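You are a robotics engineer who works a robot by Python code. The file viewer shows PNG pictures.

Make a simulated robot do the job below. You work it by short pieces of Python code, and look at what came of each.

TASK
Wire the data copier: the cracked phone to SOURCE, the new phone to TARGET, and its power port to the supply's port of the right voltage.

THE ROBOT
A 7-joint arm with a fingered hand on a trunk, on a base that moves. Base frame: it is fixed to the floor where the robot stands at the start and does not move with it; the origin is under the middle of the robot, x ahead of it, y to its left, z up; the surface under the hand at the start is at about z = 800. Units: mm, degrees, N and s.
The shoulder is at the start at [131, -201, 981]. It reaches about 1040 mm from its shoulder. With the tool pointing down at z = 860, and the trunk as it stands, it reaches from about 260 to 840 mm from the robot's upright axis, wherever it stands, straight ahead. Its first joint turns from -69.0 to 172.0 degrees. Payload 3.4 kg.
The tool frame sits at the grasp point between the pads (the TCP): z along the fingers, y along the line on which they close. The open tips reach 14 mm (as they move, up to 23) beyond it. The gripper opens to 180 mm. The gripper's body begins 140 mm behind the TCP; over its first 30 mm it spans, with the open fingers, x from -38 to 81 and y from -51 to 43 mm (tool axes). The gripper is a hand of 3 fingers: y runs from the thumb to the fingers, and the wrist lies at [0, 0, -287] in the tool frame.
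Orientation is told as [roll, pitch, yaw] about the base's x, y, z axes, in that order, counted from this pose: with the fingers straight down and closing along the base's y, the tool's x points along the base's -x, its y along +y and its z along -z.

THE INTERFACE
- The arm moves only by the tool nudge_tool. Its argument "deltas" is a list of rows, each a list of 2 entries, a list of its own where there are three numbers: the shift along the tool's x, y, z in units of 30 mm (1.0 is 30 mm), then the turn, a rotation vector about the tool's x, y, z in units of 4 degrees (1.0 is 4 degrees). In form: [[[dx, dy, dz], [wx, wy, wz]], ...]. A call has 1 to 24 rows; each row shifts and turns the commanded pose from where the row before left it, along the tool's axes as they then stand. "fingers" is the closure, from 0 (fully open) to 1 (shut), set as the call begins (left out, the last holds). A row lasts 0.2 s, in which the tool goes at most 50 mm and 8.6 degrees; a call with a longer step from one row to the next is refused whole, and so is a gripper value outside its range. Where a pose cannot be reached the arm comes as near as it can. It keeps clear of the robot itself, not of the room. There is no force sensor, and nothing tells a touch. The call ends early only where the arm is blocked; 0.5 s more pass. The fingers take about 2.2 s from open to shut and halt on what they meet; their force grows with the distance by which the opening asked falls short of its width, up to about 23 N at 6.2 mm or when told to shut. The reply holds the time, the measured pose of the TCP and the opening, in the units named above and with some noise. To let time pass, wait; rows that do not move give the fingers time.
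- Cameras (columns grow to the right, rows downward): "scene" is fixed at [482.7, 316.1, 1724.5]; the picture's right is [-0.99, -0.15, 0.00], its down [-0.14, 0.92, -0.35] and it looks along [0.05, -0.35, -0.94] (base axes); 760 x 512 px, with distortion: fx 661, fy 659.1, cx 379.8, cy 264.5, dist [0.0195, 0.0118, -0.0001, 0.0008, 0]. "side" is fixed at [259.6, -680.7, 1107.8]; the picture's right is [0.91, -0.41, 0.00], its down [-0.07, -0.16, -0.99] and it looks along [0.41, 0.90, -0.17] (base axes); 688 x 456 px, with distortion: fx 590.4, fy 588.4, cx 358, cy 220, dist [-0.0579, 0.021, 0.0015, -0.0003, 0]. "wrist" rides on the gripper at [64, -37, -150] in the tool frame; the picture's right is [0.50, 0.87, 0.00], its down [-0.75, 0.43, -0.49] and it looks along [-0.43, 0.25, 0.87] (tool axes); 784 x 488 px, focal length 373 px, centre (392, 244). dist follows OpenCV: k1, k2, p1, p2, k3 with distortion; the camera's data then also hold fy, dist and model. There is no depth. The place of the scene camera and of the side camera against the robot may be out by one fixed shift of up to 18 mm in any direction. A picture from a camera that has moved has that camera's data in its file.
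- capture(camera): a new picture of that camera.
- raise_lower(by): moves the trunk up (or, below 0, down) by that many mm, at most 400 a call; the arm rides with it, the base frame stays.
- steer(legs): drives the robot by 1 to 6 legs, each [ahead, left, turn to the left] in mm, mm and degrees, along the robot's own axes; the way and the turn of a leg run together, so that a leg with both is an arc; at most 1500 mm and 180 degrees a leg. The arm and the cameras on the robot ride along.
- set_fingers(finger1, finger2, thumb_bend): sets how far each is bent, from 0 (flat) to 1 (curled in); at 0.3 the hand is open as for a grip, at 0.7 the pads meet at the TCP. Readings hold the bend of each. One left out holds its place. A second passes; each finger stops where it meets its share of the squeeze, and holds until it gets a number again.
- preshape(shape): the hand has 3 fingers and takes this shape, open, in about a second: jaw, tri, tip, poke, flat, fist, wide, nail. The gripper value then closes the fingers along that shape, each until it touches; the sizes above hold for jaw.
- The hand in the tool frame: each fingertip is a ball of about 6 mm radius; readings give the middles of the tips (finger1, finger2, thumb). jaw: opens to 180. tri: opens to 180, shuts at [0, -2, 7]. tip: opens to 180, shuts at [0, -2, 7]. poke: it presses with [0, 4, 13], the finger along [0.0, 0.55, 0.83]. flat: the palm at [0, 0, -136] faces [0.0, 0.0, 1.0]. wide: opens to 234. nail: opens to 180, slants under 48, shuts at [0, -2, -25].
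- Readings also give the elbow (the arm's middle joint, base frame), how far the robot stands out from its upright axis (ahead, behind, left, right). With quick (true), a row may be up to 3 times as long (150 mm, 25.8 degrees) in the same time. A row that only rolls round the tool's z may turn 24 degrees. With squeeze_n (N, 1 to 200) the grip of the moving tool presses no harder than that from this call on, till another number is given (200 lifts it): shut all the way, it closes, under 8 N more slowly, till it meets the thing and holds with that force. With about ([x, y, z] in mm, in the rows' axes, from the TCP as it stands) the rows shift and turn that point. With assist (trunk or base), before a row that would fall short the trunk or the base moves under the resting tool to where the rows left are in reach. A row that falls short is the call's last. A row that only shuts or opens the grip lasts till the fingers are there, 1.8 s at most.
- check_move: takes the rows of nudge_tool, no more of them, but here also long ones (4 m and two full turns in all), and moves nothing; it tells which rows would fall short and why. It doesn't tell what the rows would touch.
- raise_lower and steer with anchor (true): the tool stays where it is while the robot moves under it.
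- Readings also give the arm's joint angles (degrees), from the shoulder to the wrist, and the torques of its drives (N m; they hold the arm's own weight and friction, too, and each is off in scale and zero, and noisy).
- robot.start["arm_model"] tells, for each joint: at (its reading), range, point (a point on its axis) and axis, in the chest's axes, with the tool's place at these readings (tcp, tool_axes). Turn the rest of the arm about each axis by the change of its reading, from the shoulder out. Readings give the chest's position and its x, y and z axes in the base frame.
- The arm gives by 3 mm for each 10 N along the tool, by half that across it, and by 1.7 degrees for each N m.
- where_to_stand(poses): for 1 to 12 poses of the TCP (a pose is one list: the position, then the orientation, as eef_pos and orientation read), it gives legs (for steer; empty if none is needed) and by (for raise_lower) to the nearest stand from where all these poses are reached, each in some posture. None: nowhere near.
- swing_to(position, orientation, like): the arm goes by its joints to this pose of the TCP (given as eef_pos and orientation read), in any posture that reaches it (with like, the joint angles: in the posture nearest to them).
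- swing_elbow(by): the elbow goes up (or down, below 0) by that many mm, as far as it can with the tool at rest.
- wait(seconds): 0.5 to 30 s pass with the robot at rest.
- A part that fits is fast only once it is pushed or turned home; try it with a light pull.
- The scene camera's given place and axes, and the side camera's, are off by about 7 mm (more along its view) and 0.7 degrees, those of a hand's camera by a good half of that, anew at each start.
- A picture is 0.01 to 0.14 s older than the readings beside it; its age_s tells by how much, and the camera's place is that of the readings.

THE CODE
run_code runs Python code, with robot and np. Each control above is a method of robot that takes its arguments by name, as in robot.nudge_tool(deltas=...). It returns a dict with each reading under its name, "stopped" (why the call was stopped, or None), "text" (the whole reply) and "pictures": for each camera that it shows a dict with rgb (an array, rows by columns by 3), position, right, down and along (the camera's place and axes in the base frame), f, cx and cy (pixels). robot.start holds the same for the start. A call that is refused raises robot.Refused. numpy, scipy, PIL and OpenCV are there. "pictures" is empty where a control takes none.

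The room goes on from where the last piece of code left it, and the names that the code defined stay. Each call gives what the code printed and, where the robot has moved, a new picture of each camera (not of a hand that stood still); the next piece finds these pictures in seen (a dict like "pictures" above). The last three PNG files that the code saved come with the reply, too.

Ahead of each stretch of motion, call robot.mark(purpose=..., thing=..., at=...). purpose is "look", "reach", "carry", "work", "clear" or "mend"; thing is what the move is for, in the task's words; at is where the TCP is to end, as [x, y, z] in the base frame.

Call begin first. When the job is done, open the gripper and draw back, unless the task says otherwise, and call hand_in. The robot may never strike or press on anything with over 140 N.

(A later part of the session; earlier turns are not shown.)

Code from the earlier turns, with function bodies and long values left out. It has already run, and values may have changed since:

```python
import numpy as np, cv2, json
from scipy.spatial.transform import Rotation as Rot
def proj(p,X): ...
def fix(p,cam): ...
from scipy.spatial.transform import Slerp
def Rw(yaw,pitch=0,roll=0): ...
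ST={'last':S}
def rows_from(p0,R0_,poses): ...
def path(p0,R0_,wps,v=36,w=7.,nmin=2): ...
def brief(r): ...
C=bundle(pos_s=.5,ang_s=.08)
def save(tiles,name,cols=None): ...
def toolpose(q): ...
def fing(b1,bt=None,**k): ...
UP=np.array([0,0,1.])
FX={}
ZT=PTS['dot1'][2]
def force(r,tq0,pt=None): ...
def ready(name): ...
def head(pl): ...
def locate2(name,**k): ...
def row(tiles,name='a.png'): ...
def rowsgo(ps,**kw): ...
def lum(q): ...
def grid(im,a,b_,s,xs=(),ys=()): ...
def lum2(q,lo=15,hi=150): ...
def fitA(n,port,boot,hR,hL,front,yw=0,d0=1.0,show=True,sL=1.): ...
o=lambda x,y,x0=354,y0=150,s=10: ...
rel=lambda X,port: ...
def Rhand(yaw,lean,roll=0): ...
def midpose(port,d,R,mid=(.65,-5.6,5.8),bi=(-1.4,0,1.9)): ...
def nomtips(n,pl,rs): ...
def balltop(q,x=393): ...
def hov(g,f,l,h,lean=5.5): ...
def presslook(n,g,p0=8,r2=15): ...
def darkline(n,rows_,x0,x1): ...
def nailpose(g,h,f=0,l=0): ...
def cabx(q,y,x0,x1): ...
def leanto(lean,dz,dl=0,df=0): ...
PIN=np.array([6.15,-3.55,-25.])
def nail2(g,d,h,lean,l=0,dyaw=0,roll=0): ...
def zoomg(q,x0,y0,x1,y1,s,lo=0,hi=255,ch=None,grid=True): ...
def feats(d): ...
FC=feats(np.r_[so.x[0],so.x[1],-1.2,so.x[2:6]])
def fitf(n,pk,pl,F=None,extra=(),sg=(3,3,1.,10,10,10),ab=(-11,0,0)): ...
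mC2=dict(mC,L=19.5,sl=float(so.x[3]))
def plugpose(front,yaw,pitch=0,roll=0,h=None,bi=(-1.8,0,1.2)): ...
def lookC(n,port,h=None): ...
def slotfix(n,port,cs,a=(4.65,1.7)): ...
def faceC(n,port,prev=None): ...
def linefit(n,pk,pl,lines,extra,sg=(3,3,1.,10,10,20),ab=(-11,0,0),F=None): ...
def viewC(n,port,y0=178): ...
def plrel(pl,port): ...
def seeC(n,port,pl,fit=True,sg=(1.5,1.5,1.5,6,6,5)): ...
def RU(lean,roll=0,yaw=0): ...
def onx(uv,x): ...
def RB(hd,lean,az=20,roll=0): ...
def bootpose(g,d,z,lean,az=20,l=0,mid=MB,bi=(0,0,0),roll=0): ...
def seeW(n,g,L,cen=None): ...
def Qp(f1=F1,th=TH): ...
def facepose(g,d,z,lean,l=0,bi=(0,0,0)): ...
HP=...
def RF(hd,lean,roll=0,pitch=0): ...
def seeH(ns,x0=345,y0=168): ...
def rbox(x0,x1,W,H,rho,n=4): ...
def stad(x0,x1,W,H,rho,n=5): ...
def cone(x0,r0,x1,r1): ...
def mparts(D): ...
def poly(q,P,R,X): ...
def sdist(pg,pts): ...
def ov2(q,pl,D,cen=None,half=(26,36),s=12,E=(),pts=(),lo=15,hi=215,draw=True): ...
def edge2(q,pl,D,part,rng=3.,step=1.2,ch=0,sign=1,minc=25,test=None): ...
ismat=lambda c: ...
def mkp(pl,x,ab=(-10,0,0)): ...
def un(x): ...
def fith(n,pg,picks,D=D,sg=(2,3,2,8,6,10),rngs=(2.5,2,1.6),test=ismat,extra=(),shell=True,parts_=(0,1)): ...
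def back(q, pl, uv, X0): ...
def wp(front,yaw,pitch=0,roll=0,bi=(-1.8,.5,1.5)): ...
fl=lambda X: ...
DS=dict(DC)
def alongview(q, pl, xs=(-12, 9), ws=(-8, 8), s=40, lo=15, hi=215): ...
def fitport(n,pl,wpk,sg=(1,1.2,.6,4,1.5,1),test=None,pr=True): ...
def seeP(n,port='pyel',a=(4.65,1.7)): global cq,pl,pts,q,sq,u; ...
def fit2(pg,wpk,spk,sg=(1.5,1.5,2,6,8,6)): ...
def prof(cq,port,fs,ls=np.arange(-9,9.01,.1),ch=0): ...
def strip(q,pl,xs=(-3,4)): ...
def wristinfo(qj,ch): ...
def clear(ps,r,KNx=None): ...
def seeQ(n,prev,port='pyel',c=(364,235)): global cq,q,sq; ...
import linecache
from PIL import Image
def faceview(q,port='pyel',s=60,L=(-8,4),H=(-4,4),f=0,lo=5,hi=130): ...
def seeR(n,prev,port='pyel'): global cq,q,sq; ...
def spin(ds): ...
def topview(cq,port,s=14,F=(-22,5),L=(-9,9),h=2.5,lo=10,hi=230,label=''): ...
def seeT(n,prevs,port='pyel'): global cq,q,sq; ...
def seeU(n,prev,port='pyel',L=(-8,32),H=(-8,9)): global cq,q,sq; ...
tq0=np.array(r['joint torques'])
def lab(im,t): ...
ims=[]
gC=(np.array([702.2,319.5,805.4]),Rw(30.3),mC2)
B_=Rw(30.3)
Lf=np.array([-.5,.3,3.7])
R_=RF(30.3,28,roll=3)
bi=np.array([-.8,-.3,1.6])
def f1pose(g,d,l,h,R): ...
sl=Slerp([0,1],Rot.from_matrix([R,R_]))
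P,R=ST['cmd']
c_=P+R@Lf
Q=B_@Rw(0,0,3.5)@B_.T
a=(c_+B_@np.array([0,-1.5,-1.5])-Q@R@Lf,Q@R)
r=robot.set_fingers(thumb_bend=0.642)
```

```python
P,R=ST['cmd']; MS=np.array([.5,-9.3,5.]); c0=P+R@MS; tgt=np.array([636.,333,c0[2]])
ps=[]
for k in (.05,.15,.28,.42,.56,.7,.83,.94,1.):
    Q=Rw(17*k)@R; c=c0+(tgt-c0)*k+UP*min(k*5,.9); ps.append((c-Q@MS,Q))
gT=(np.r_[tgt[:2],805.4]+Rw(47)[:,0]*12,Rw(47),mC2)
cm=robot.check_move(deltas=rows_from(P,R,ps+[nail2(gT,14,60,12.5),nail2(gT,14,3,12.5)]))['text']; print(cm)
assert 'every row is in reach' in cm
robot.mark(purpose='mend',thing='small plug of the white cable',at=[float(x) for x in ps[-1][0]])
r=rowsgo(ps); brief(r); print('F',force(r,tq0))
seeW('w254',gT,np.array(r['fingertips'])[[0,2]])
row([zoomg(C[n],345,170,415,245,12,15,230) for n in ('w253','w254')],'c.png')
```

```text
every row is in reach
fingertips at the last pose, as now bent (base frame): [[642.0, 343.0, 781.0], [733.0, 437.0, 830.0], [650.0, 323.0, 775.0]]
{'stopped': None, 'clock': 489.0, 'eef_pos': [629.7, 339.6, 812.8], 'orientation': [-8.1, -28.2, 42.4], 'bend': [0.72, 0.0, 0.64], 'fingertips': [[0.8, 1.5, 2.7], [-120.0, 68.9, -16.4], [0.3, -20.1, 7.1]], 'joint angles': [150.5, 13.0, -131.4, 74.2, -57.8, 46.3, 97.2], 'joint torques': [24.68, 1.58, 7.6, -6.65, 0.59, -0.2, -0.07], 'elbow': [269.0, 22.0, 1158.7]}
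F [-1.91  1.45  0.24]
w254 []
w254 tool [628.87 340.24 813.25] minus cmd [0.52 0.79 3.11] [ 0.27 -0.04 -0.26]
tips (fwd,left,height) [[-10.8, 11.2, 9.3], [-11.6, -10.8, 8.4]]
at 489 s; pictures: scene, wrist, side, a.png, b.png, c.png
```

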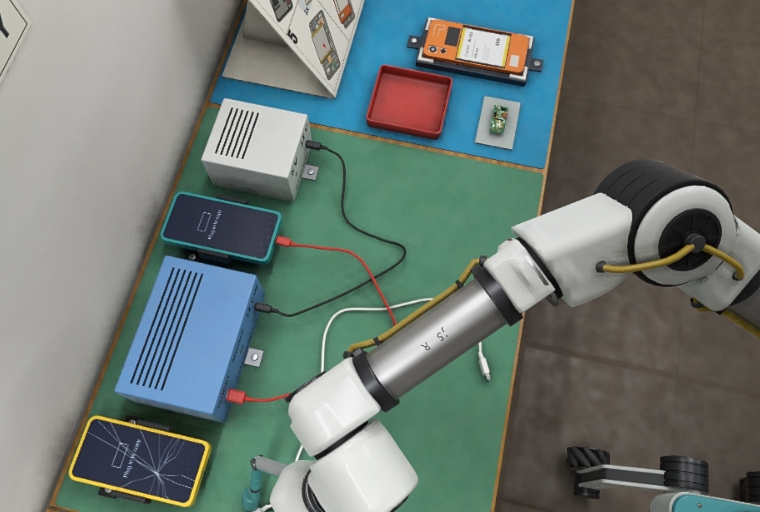

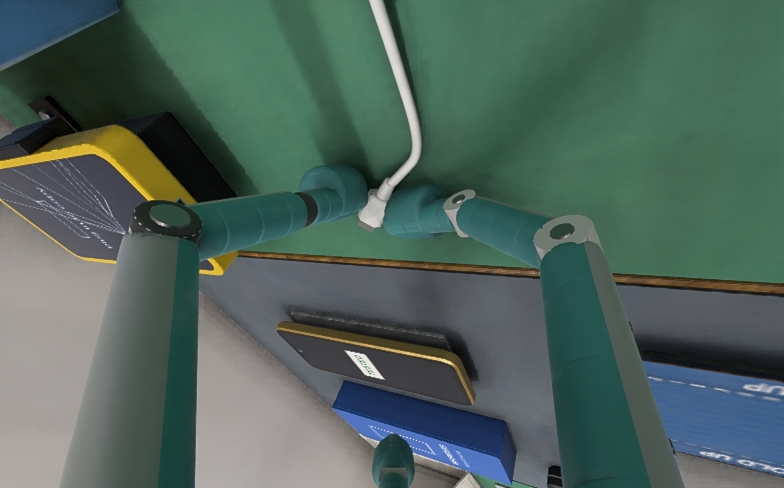

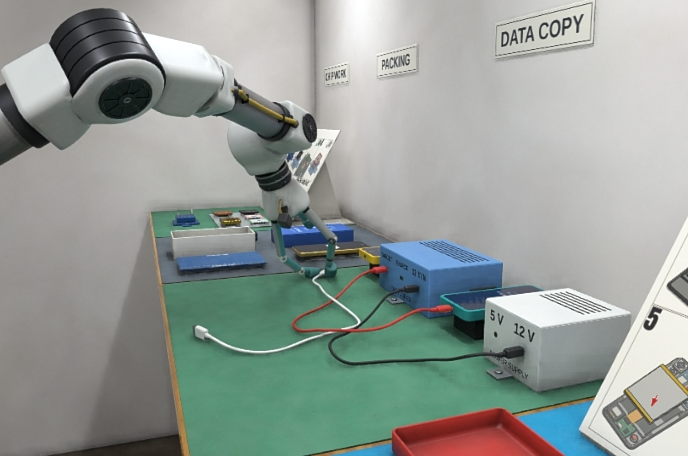

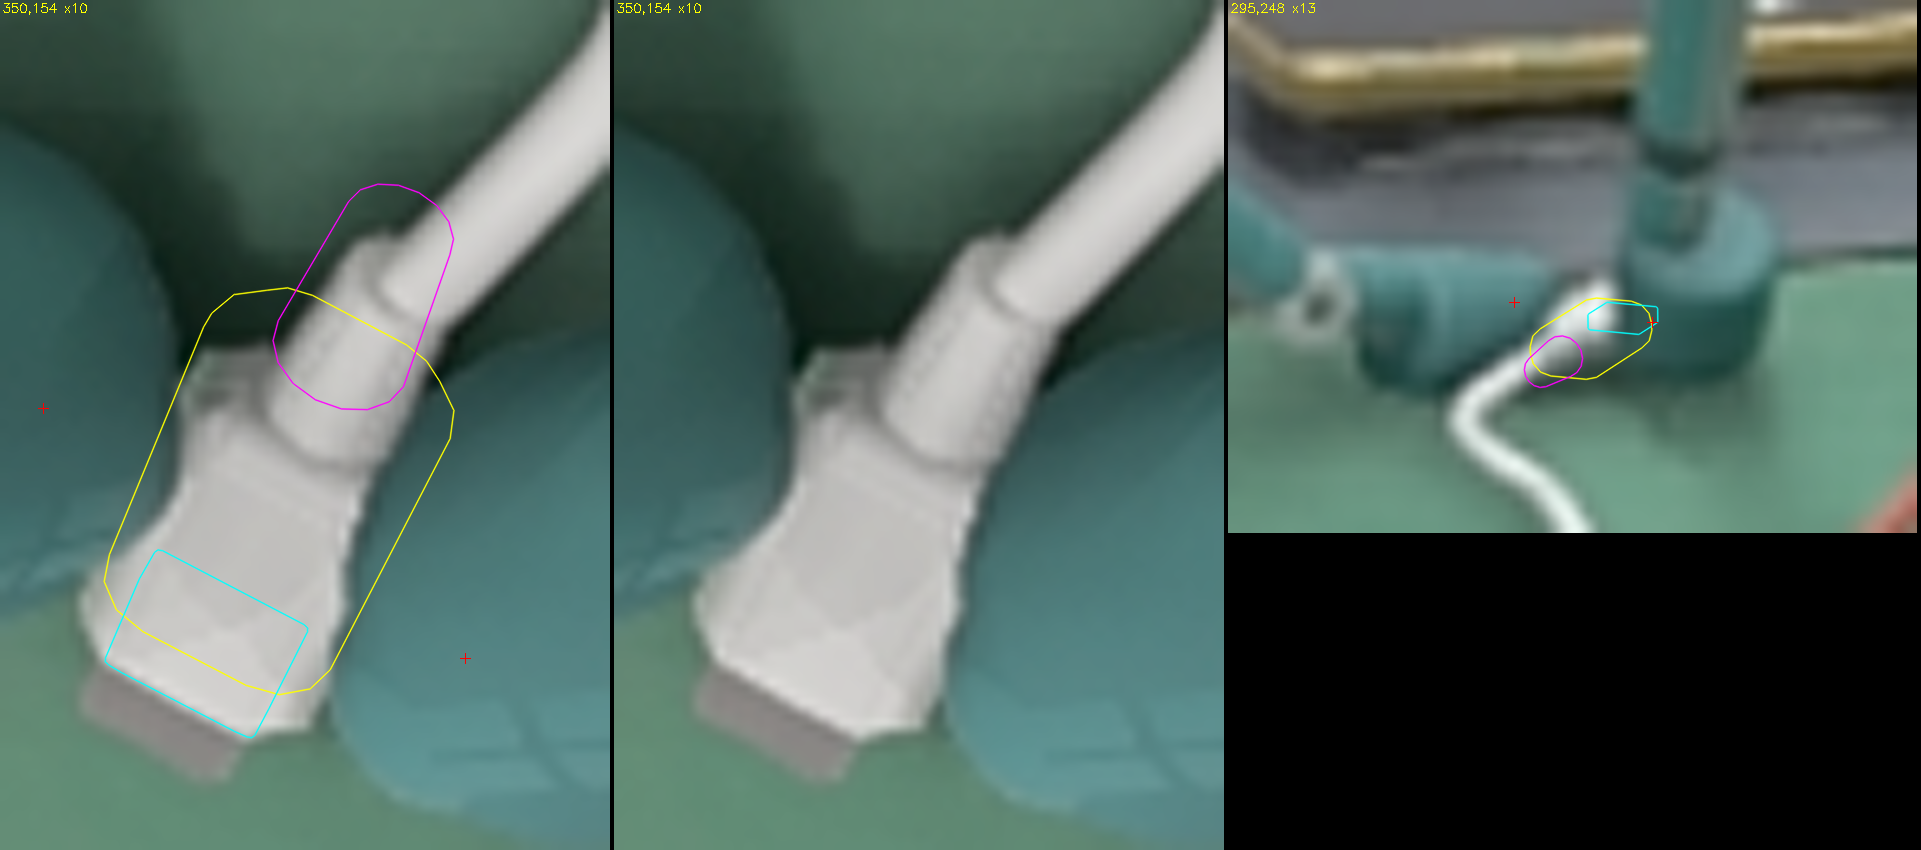

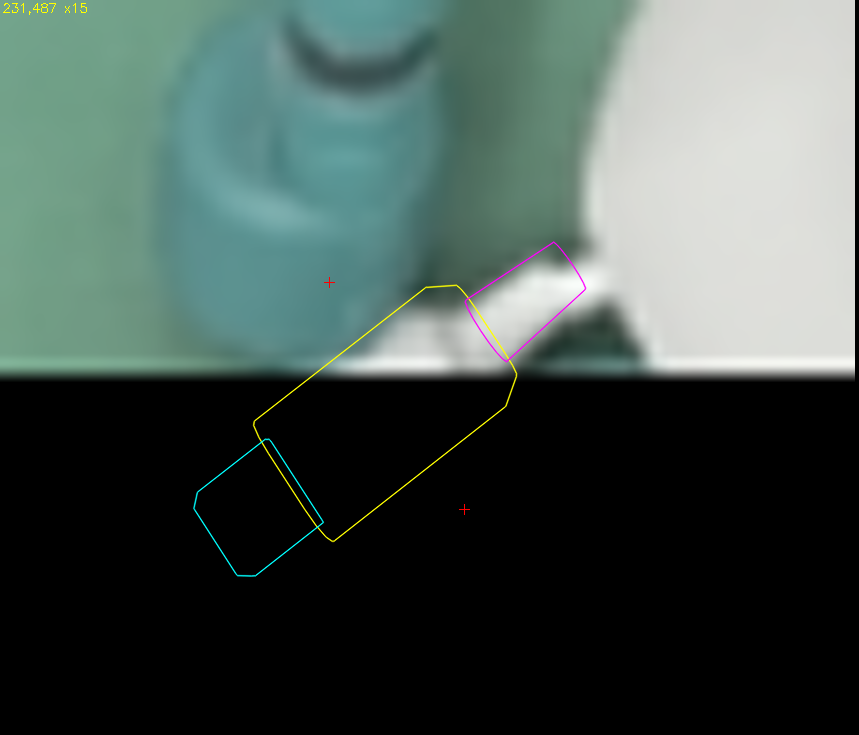

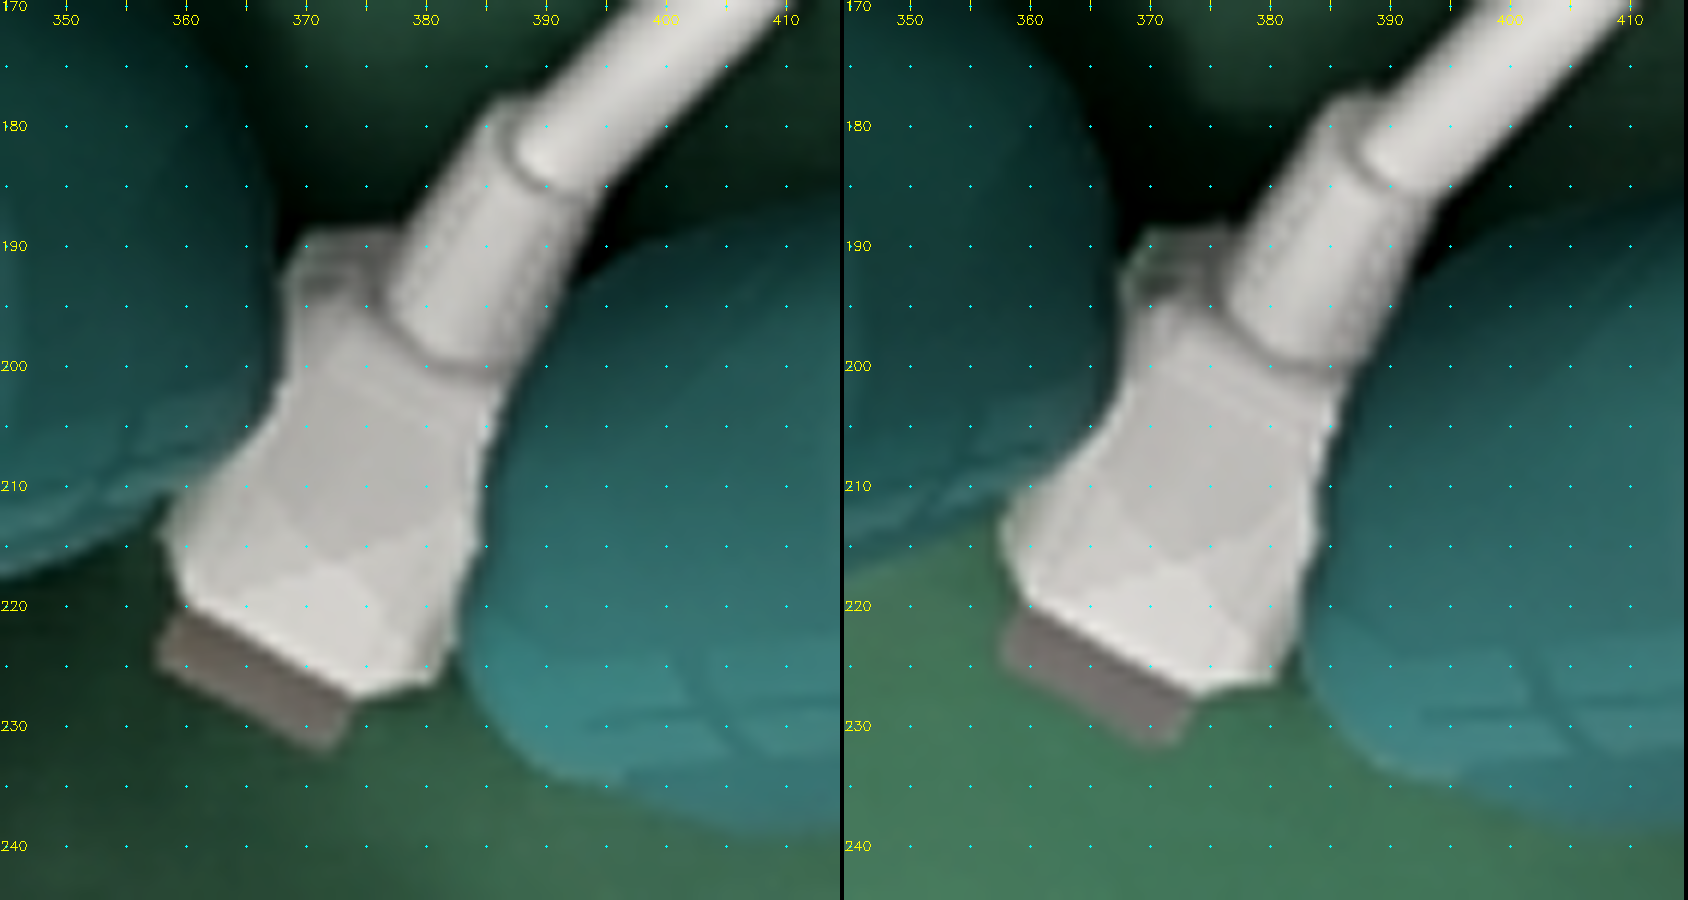

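```python
print(FC)
q=C['w252']
row([ov2(C['w252'],gC,DS,cen=(371,195),half=(24,32),s=15,draw=False,lo=120,hi=230),ov2(C['w254'],gC,DS,cen=(376,203),half=(24,32),s=15,draw=False,lo=120,hi=230)])
sq,cq=ready('w254'); row([zoomg(sq,300,255,345,295,20,15,240)],'b.png')
```

```text
{'rR': (np.float64(-17.781663258240094), np.float64(-3.5493689296082995), 3.7), 'rL': (np.float64(-17.781663258240094), np.float64(3.5493689296082995), 3.7), 'fR': (np.float64(-1.2), np.float64(-3.5493689296082995), 3.7), 'fL': (np.float64(-1.2), np.float64(3.5493689296082995), 3.7), 'sR': (np.float64(7.814723730278883), np.float64(-3.5579513115690307), 0.6), 'sL': (np.float64(7.814723730278883), np.float64(3.5579513115690307), 0.6), 'bt': (np.float64(-29.159972435385324), 0, 2.4), 'bL': (np.float64(-29.159972435385324), 2.5, 0), 'bR': (np.float64(-29.159972435385324), -2.5, 0), 'ro': (np.float64(-20.594327391206342), 0, 3.1)}
at 489 s; pictures: a.png, b.png
```

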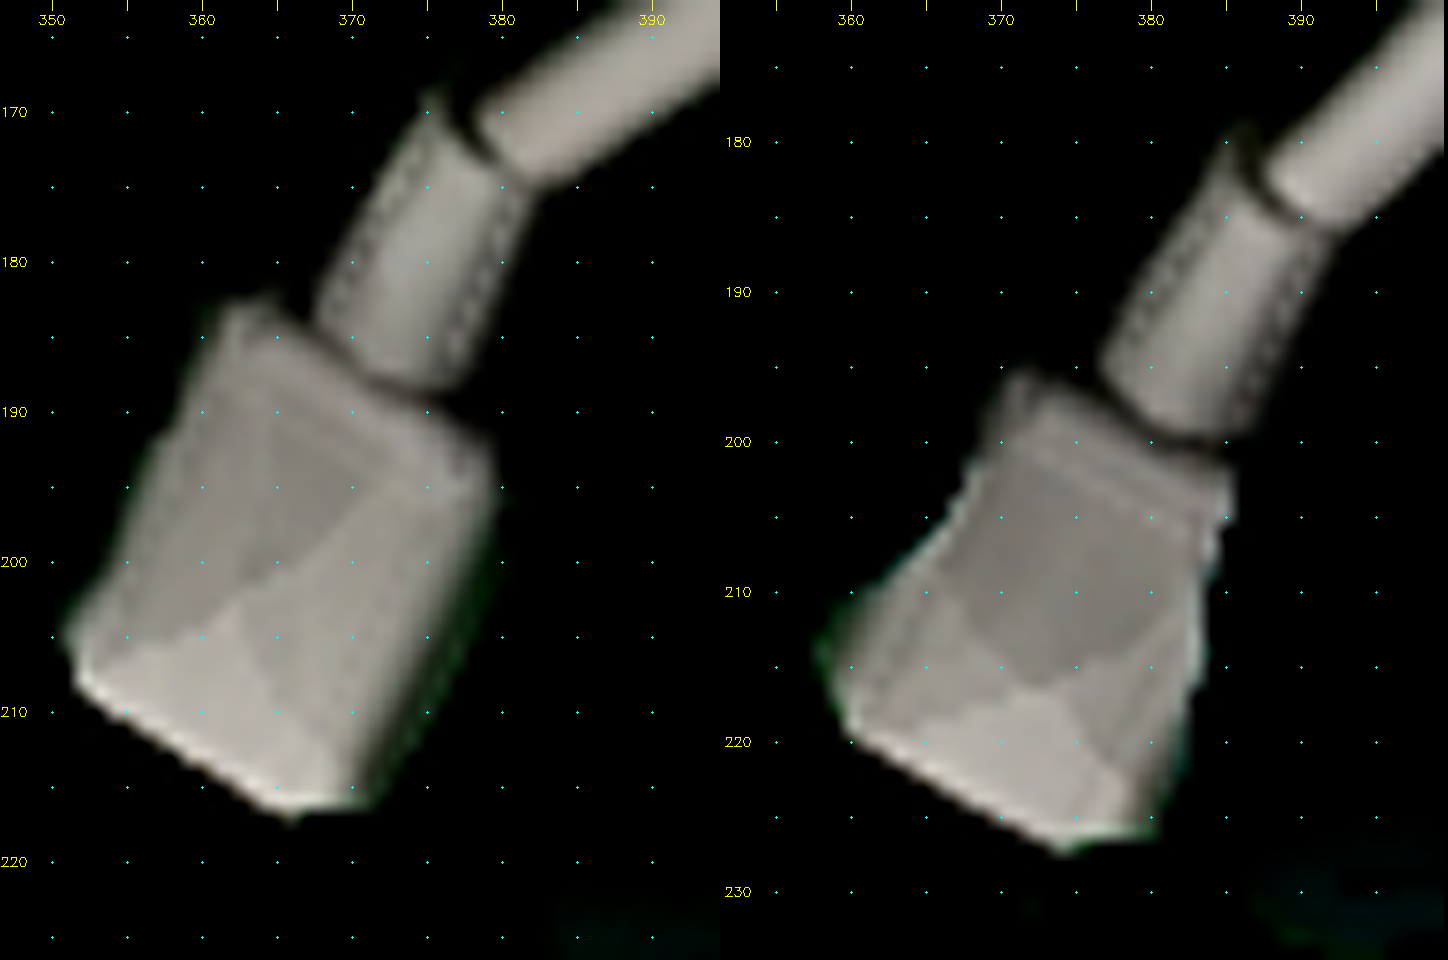

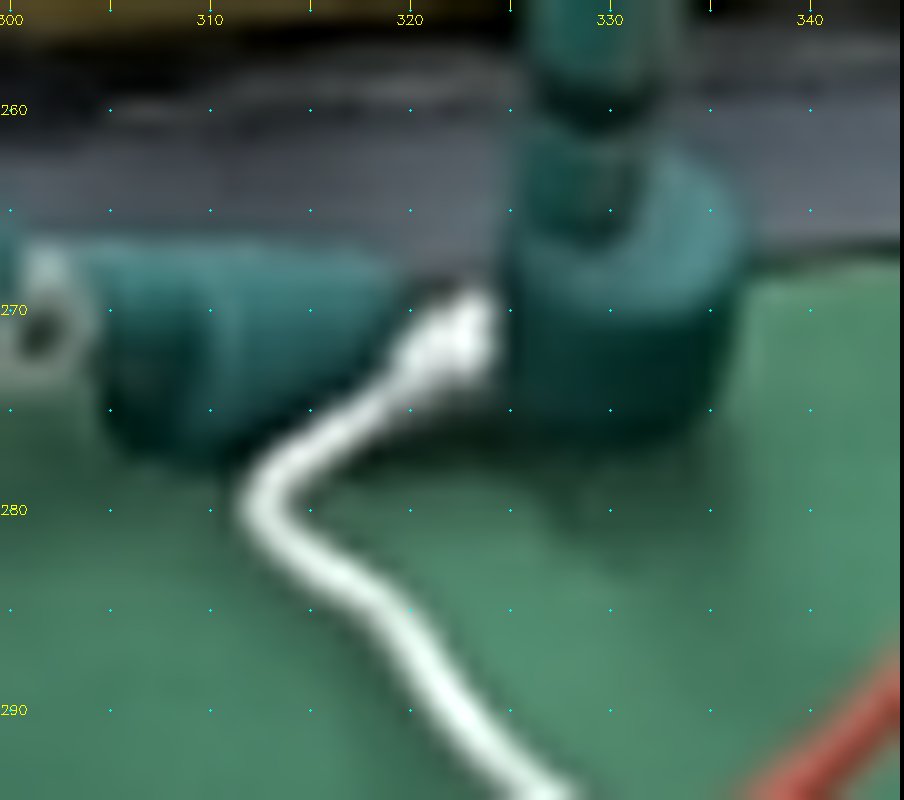

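```python
r=robot.set_fingers(thumb_bend=0.655); ST['last']=r; print(r['fingertips'],r['bend'],r['clock'])
locate2('w255')
row([zoomg(C[n],345,170,415,245,12,15,230) for n in ('w254','w255')])
sq,cq=ready('w255'); row([zoomg(ready(n)[0],300,255,345,295,20,15,240) for n in ('w254','w255')],'b.png')
```

```text
[[0.4, 2.5, 4.8], [-120.0, 68.9, -16.4], [0.0, -19.7, 7.6]] [0.72, 0.0, 0.65] 489.9
w255 []
w255 tool [628.57 340.08 812.92] minus cmd [0.22 0.63 2.78] [ 0.28  0.08 -0.21]
at 490 s; pictures: scene, wrist, side, a.png, b.png
```

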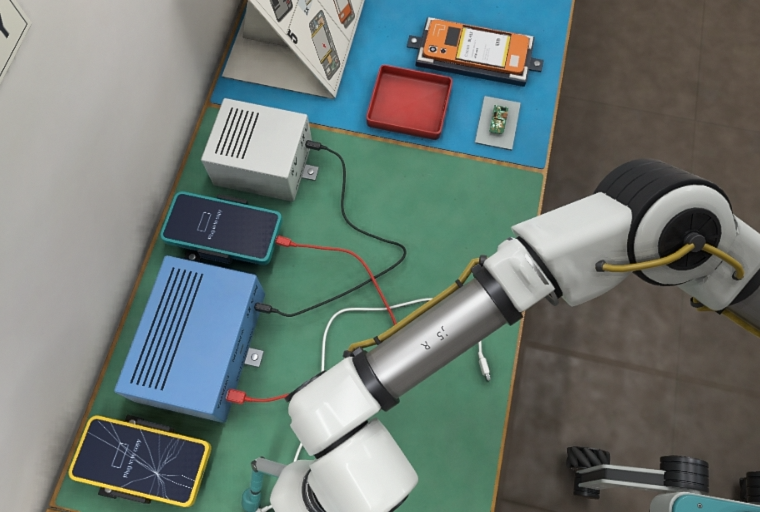

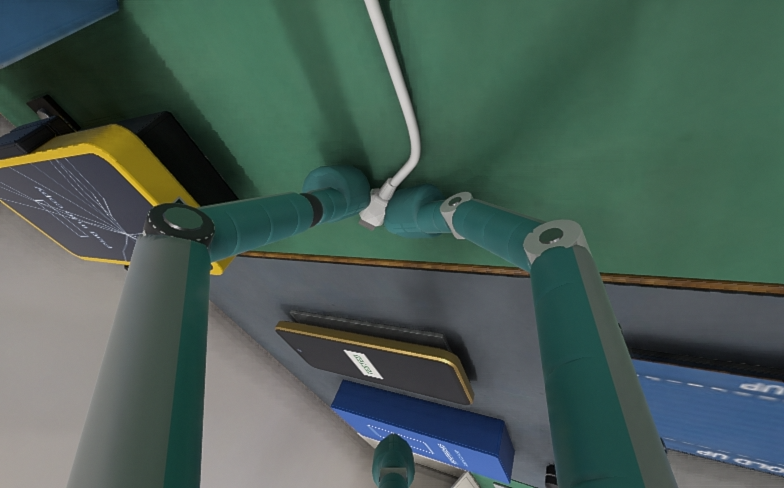

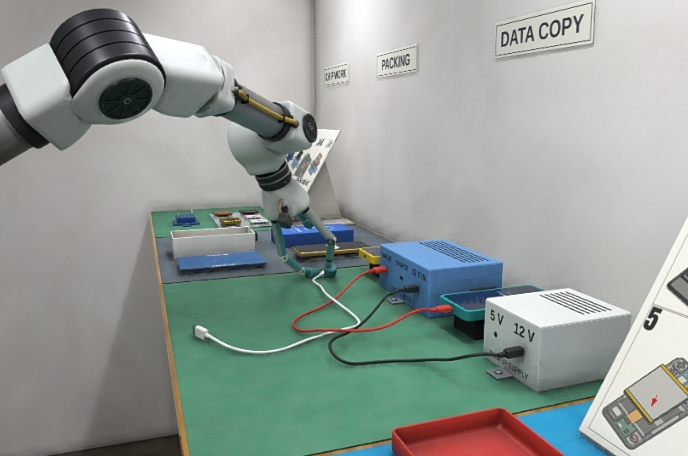

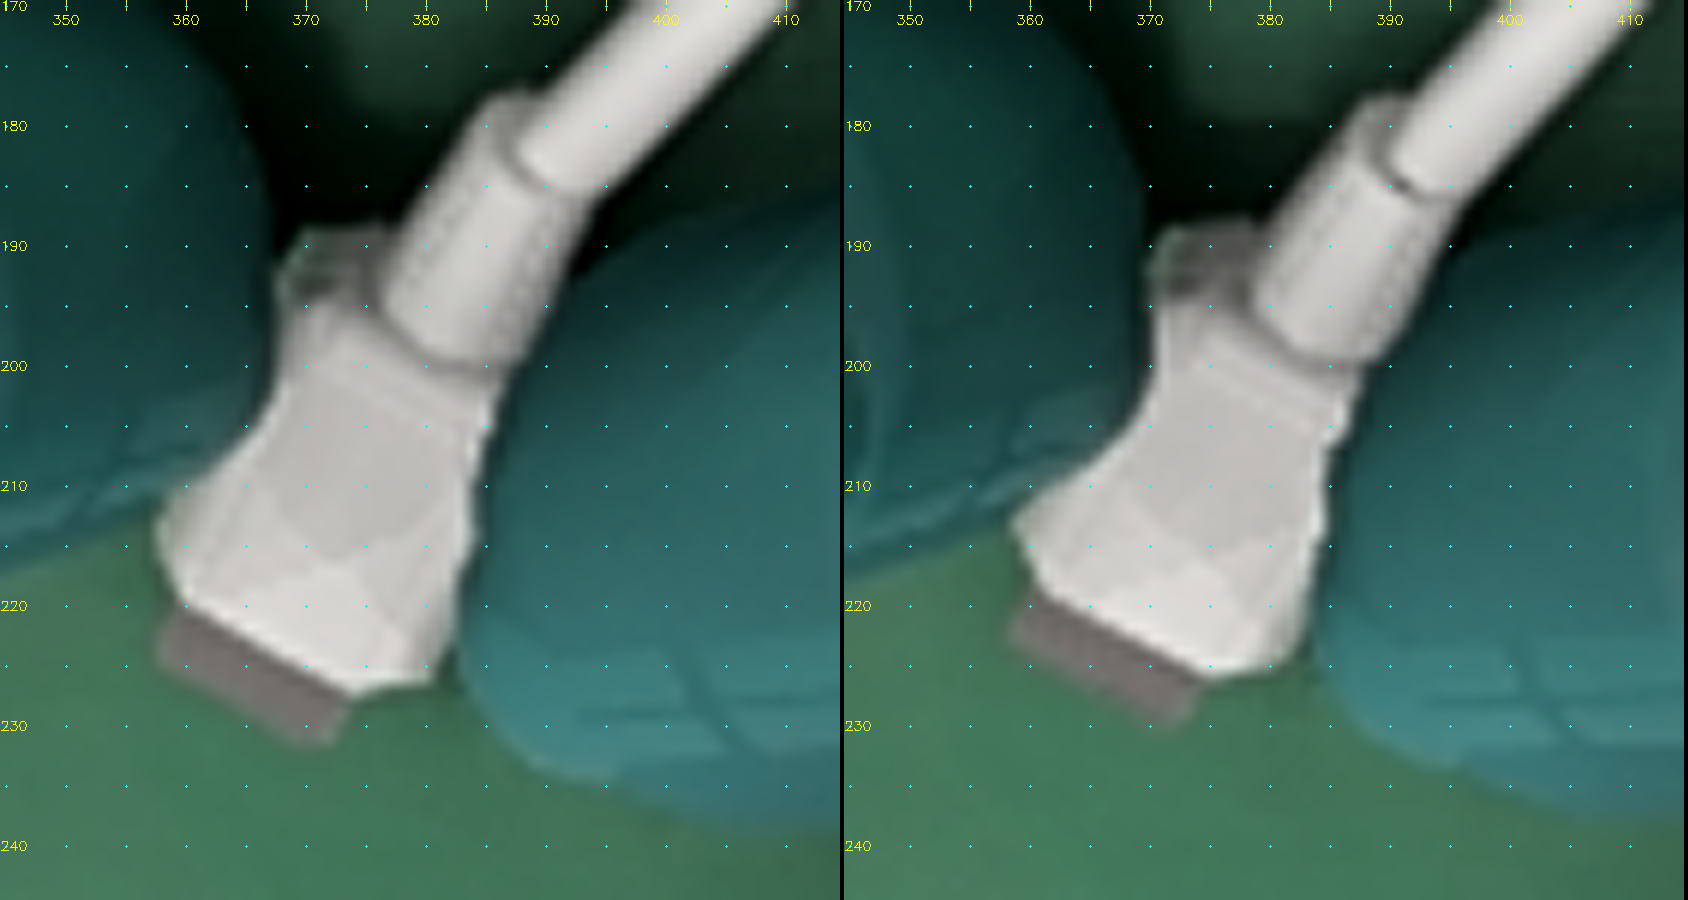

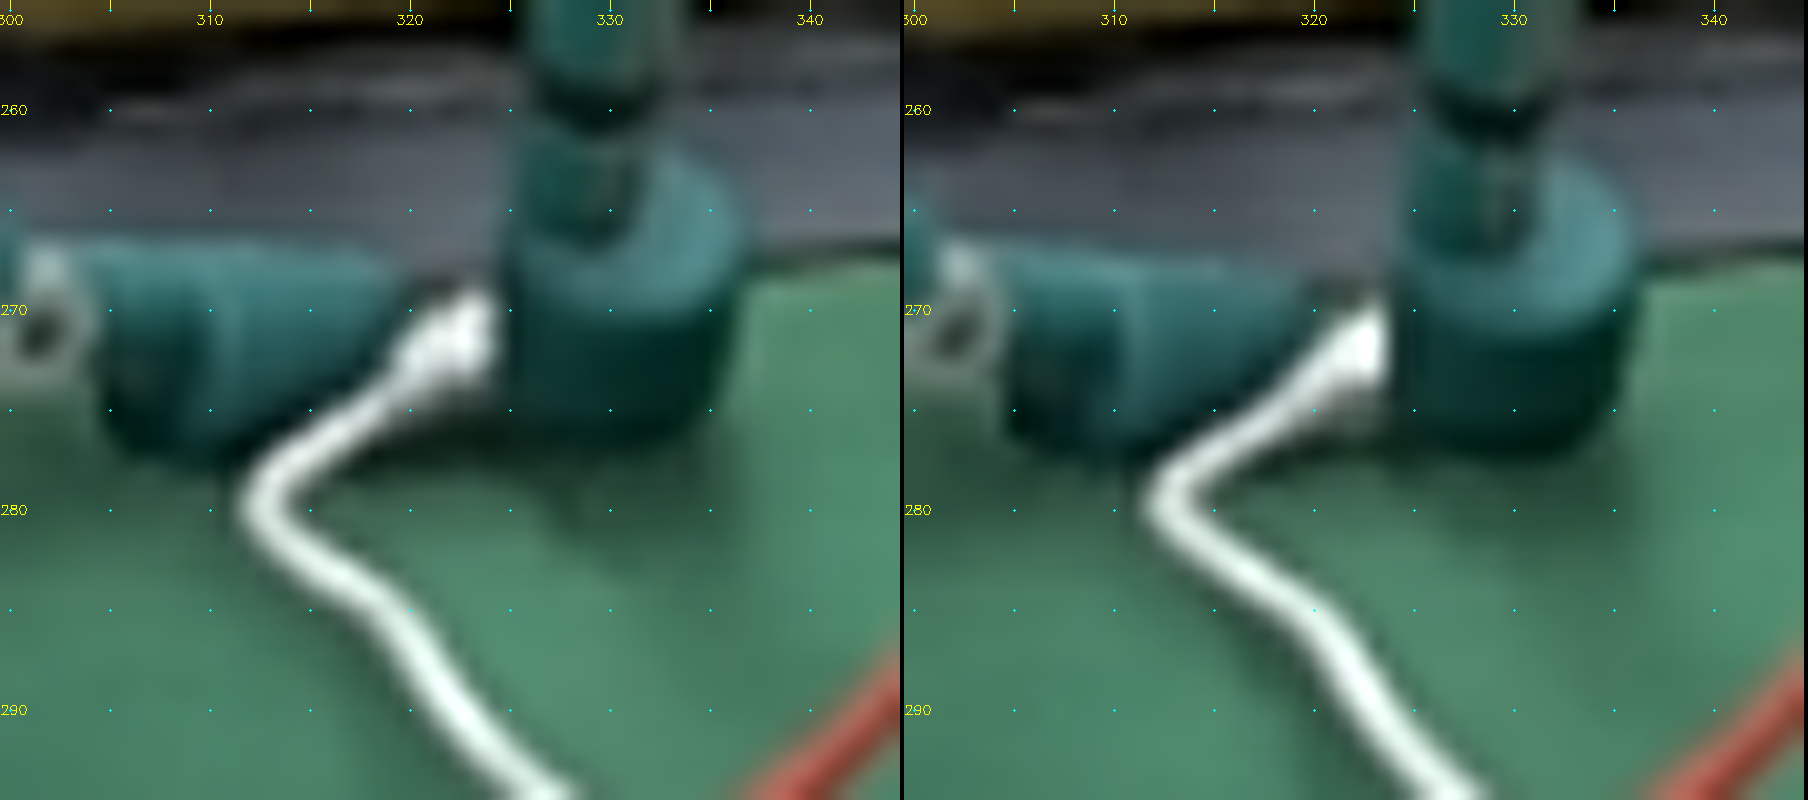

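```python
r=robot.set_fingers(thumb_bend=0.668); ST['last']=r; print(r['fingertips'],r['bend'],r['clock'],'F',force(r,tq0))
locate2('w256')
row([zoomg(C[n],345,170,415,245,9,15,230) for n in ('w254','w255','w256')])
sq,cq=ready('w256'); row([zoomg(ready(n)[0],300,255,345,295,20,15,240) for n in ('w255','w256')],'b.png')
```

```text
[[-5.1, -0.7, 2.9], [-120.0, 68.9, -16.4], [-0.4, -20.8, 9.5]] [0.73, 0.0, 0.65] 491.3 F [-0.67  1.82 -0.86]
w256 []
w256 tool [628.21 340.82 812.73] minus cmd [-0.14  1.37  2.6 ] [ 0.26  0.05 -0.22]
at 492 s; pictures: scene, wrist, side, a.png, b.png
```

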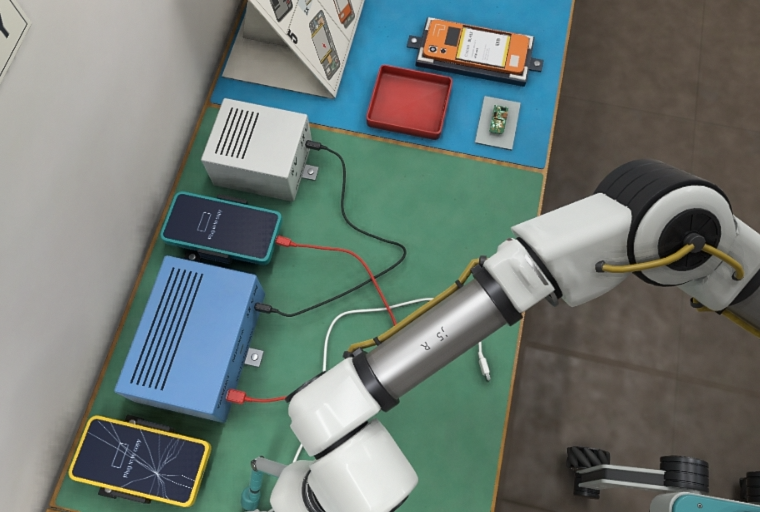

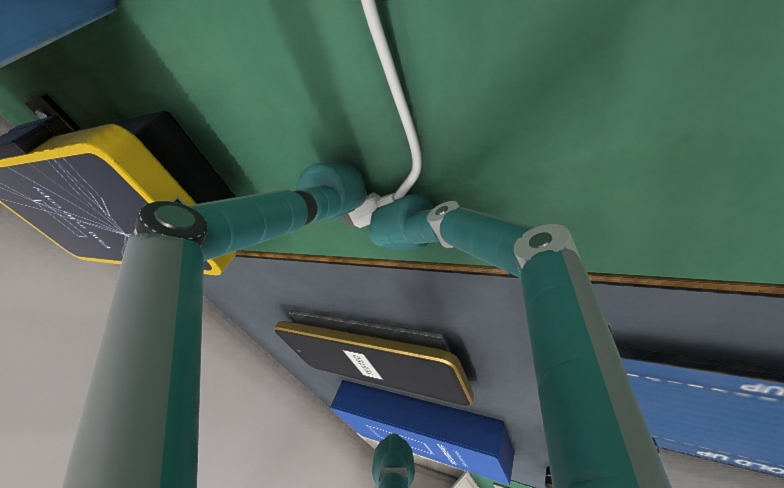

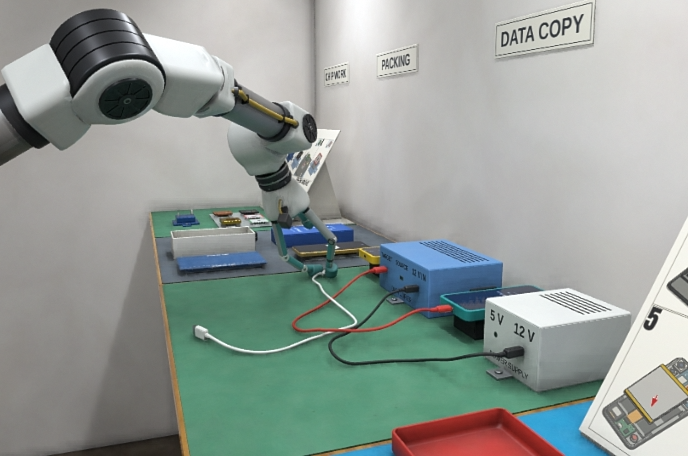

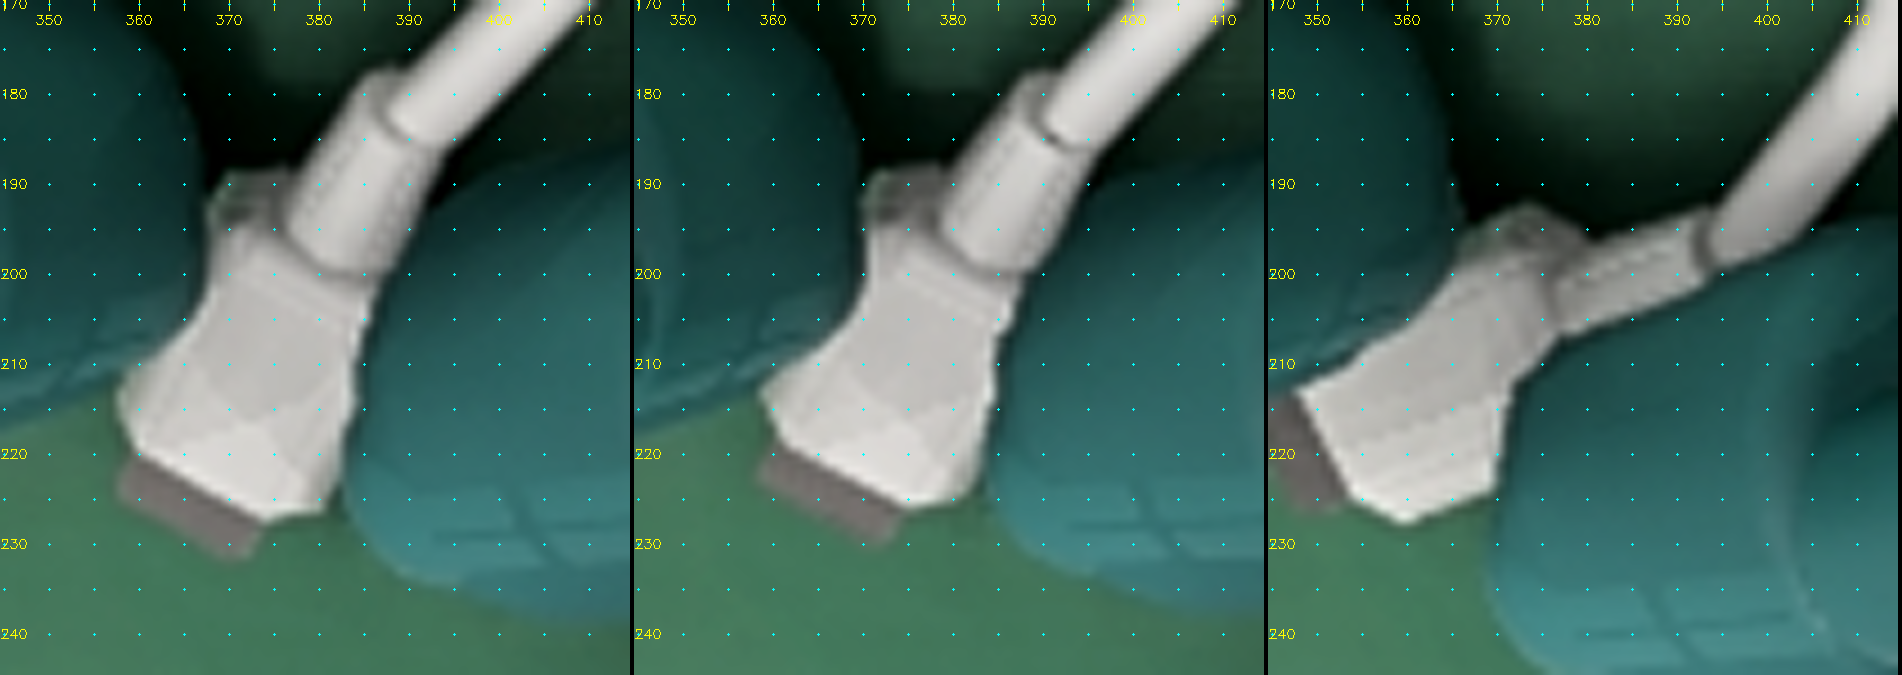

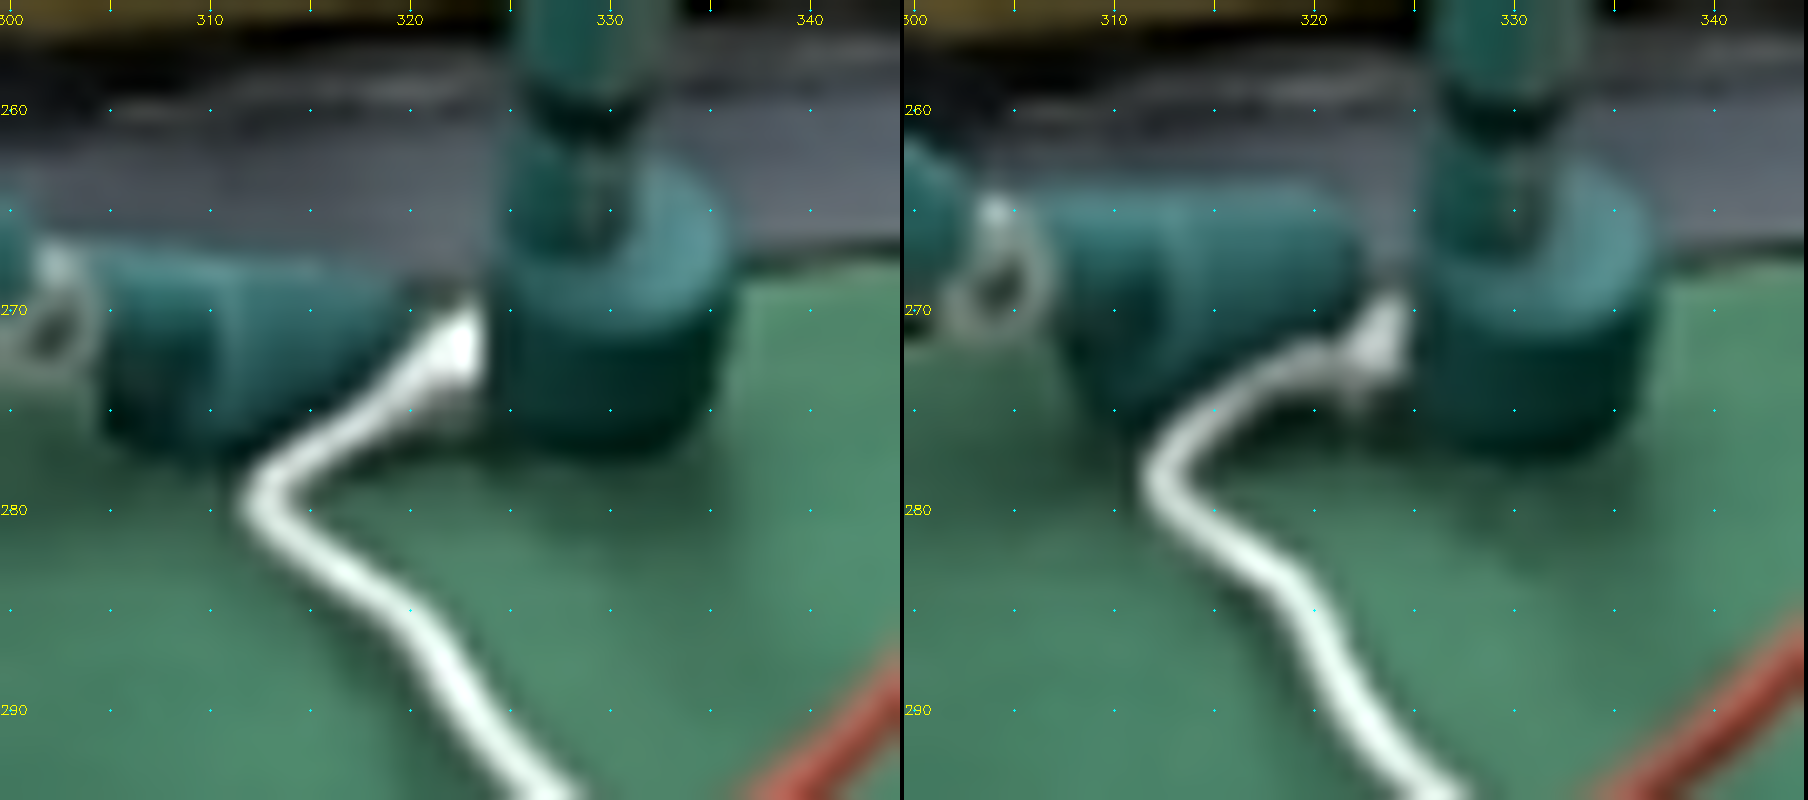

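```python
robot.mark(purpose='mend',thing='small plug of the white cable',at=[634,334,866])
r=fing(0.665,0.62)
P,R=ST['cmd']; Rn=nail2((gT[0],Rw(40),mC2),14,60,12.5)[1]
pp=path(P,R,[(P+UP*14,R),(np.array([634,334,866.]),Rn)],14,5.); print(len(pp))
r=rowsgo(pp); brief(r)
r=robot.preshape(shape='nail'); ST['last']=r; print(r['fingertips'])
locate2('w257'); q=C['w257']; sq,cq=ready('w257')
row([ov2(q,gT,DS,half=(30,36),s=12,hi=240),ov2(sq,gT,DS,half=(25,20),s=16,hi=240)])
```

```text
bend [0.71, 0.0, 0.62] tips [[1.9, 2.0, 3.4], [0.1, -25.7, 7.9]] centres 28.12 tq [18.44, -0.38, 3.75, -2.9, 0.4, 1.49, -0.07] None
11
{'stopped': None, 'clock': 495.7, 'eef_pos': [635.1, 333.7, 867.5], 'orientation': [6.9, -10.6, 9.4], 'bend': [0.66, 0.0, 0.62], 'fingertips': [[14.2, 8.1, 7.5], [-120.0, 68.9, -16.4], [0.4, -24.4, 7.5]], 'joint angles': [144.4, 4.4, -125.6, 42.9, -44.7, 78.8, 109.6], 'joint torques': [27.74, 1.14, 5.61, -6.77, 0.72, 0.0, -0.05], 'elbow': [294.6, 81.9, 1117.6]}
[[67.4, 39.0, 6.8], [-83.3, 49.2, 5.5], [0.2, -78.3, 7.2]]
w257 []
w257 tool [633.97 334.14 868.26] minus cmd [-0.03  0.14  2.26] [0.54 0.21 0.11]
at 497 s; pictures: scene, wrist, side, a.png
```

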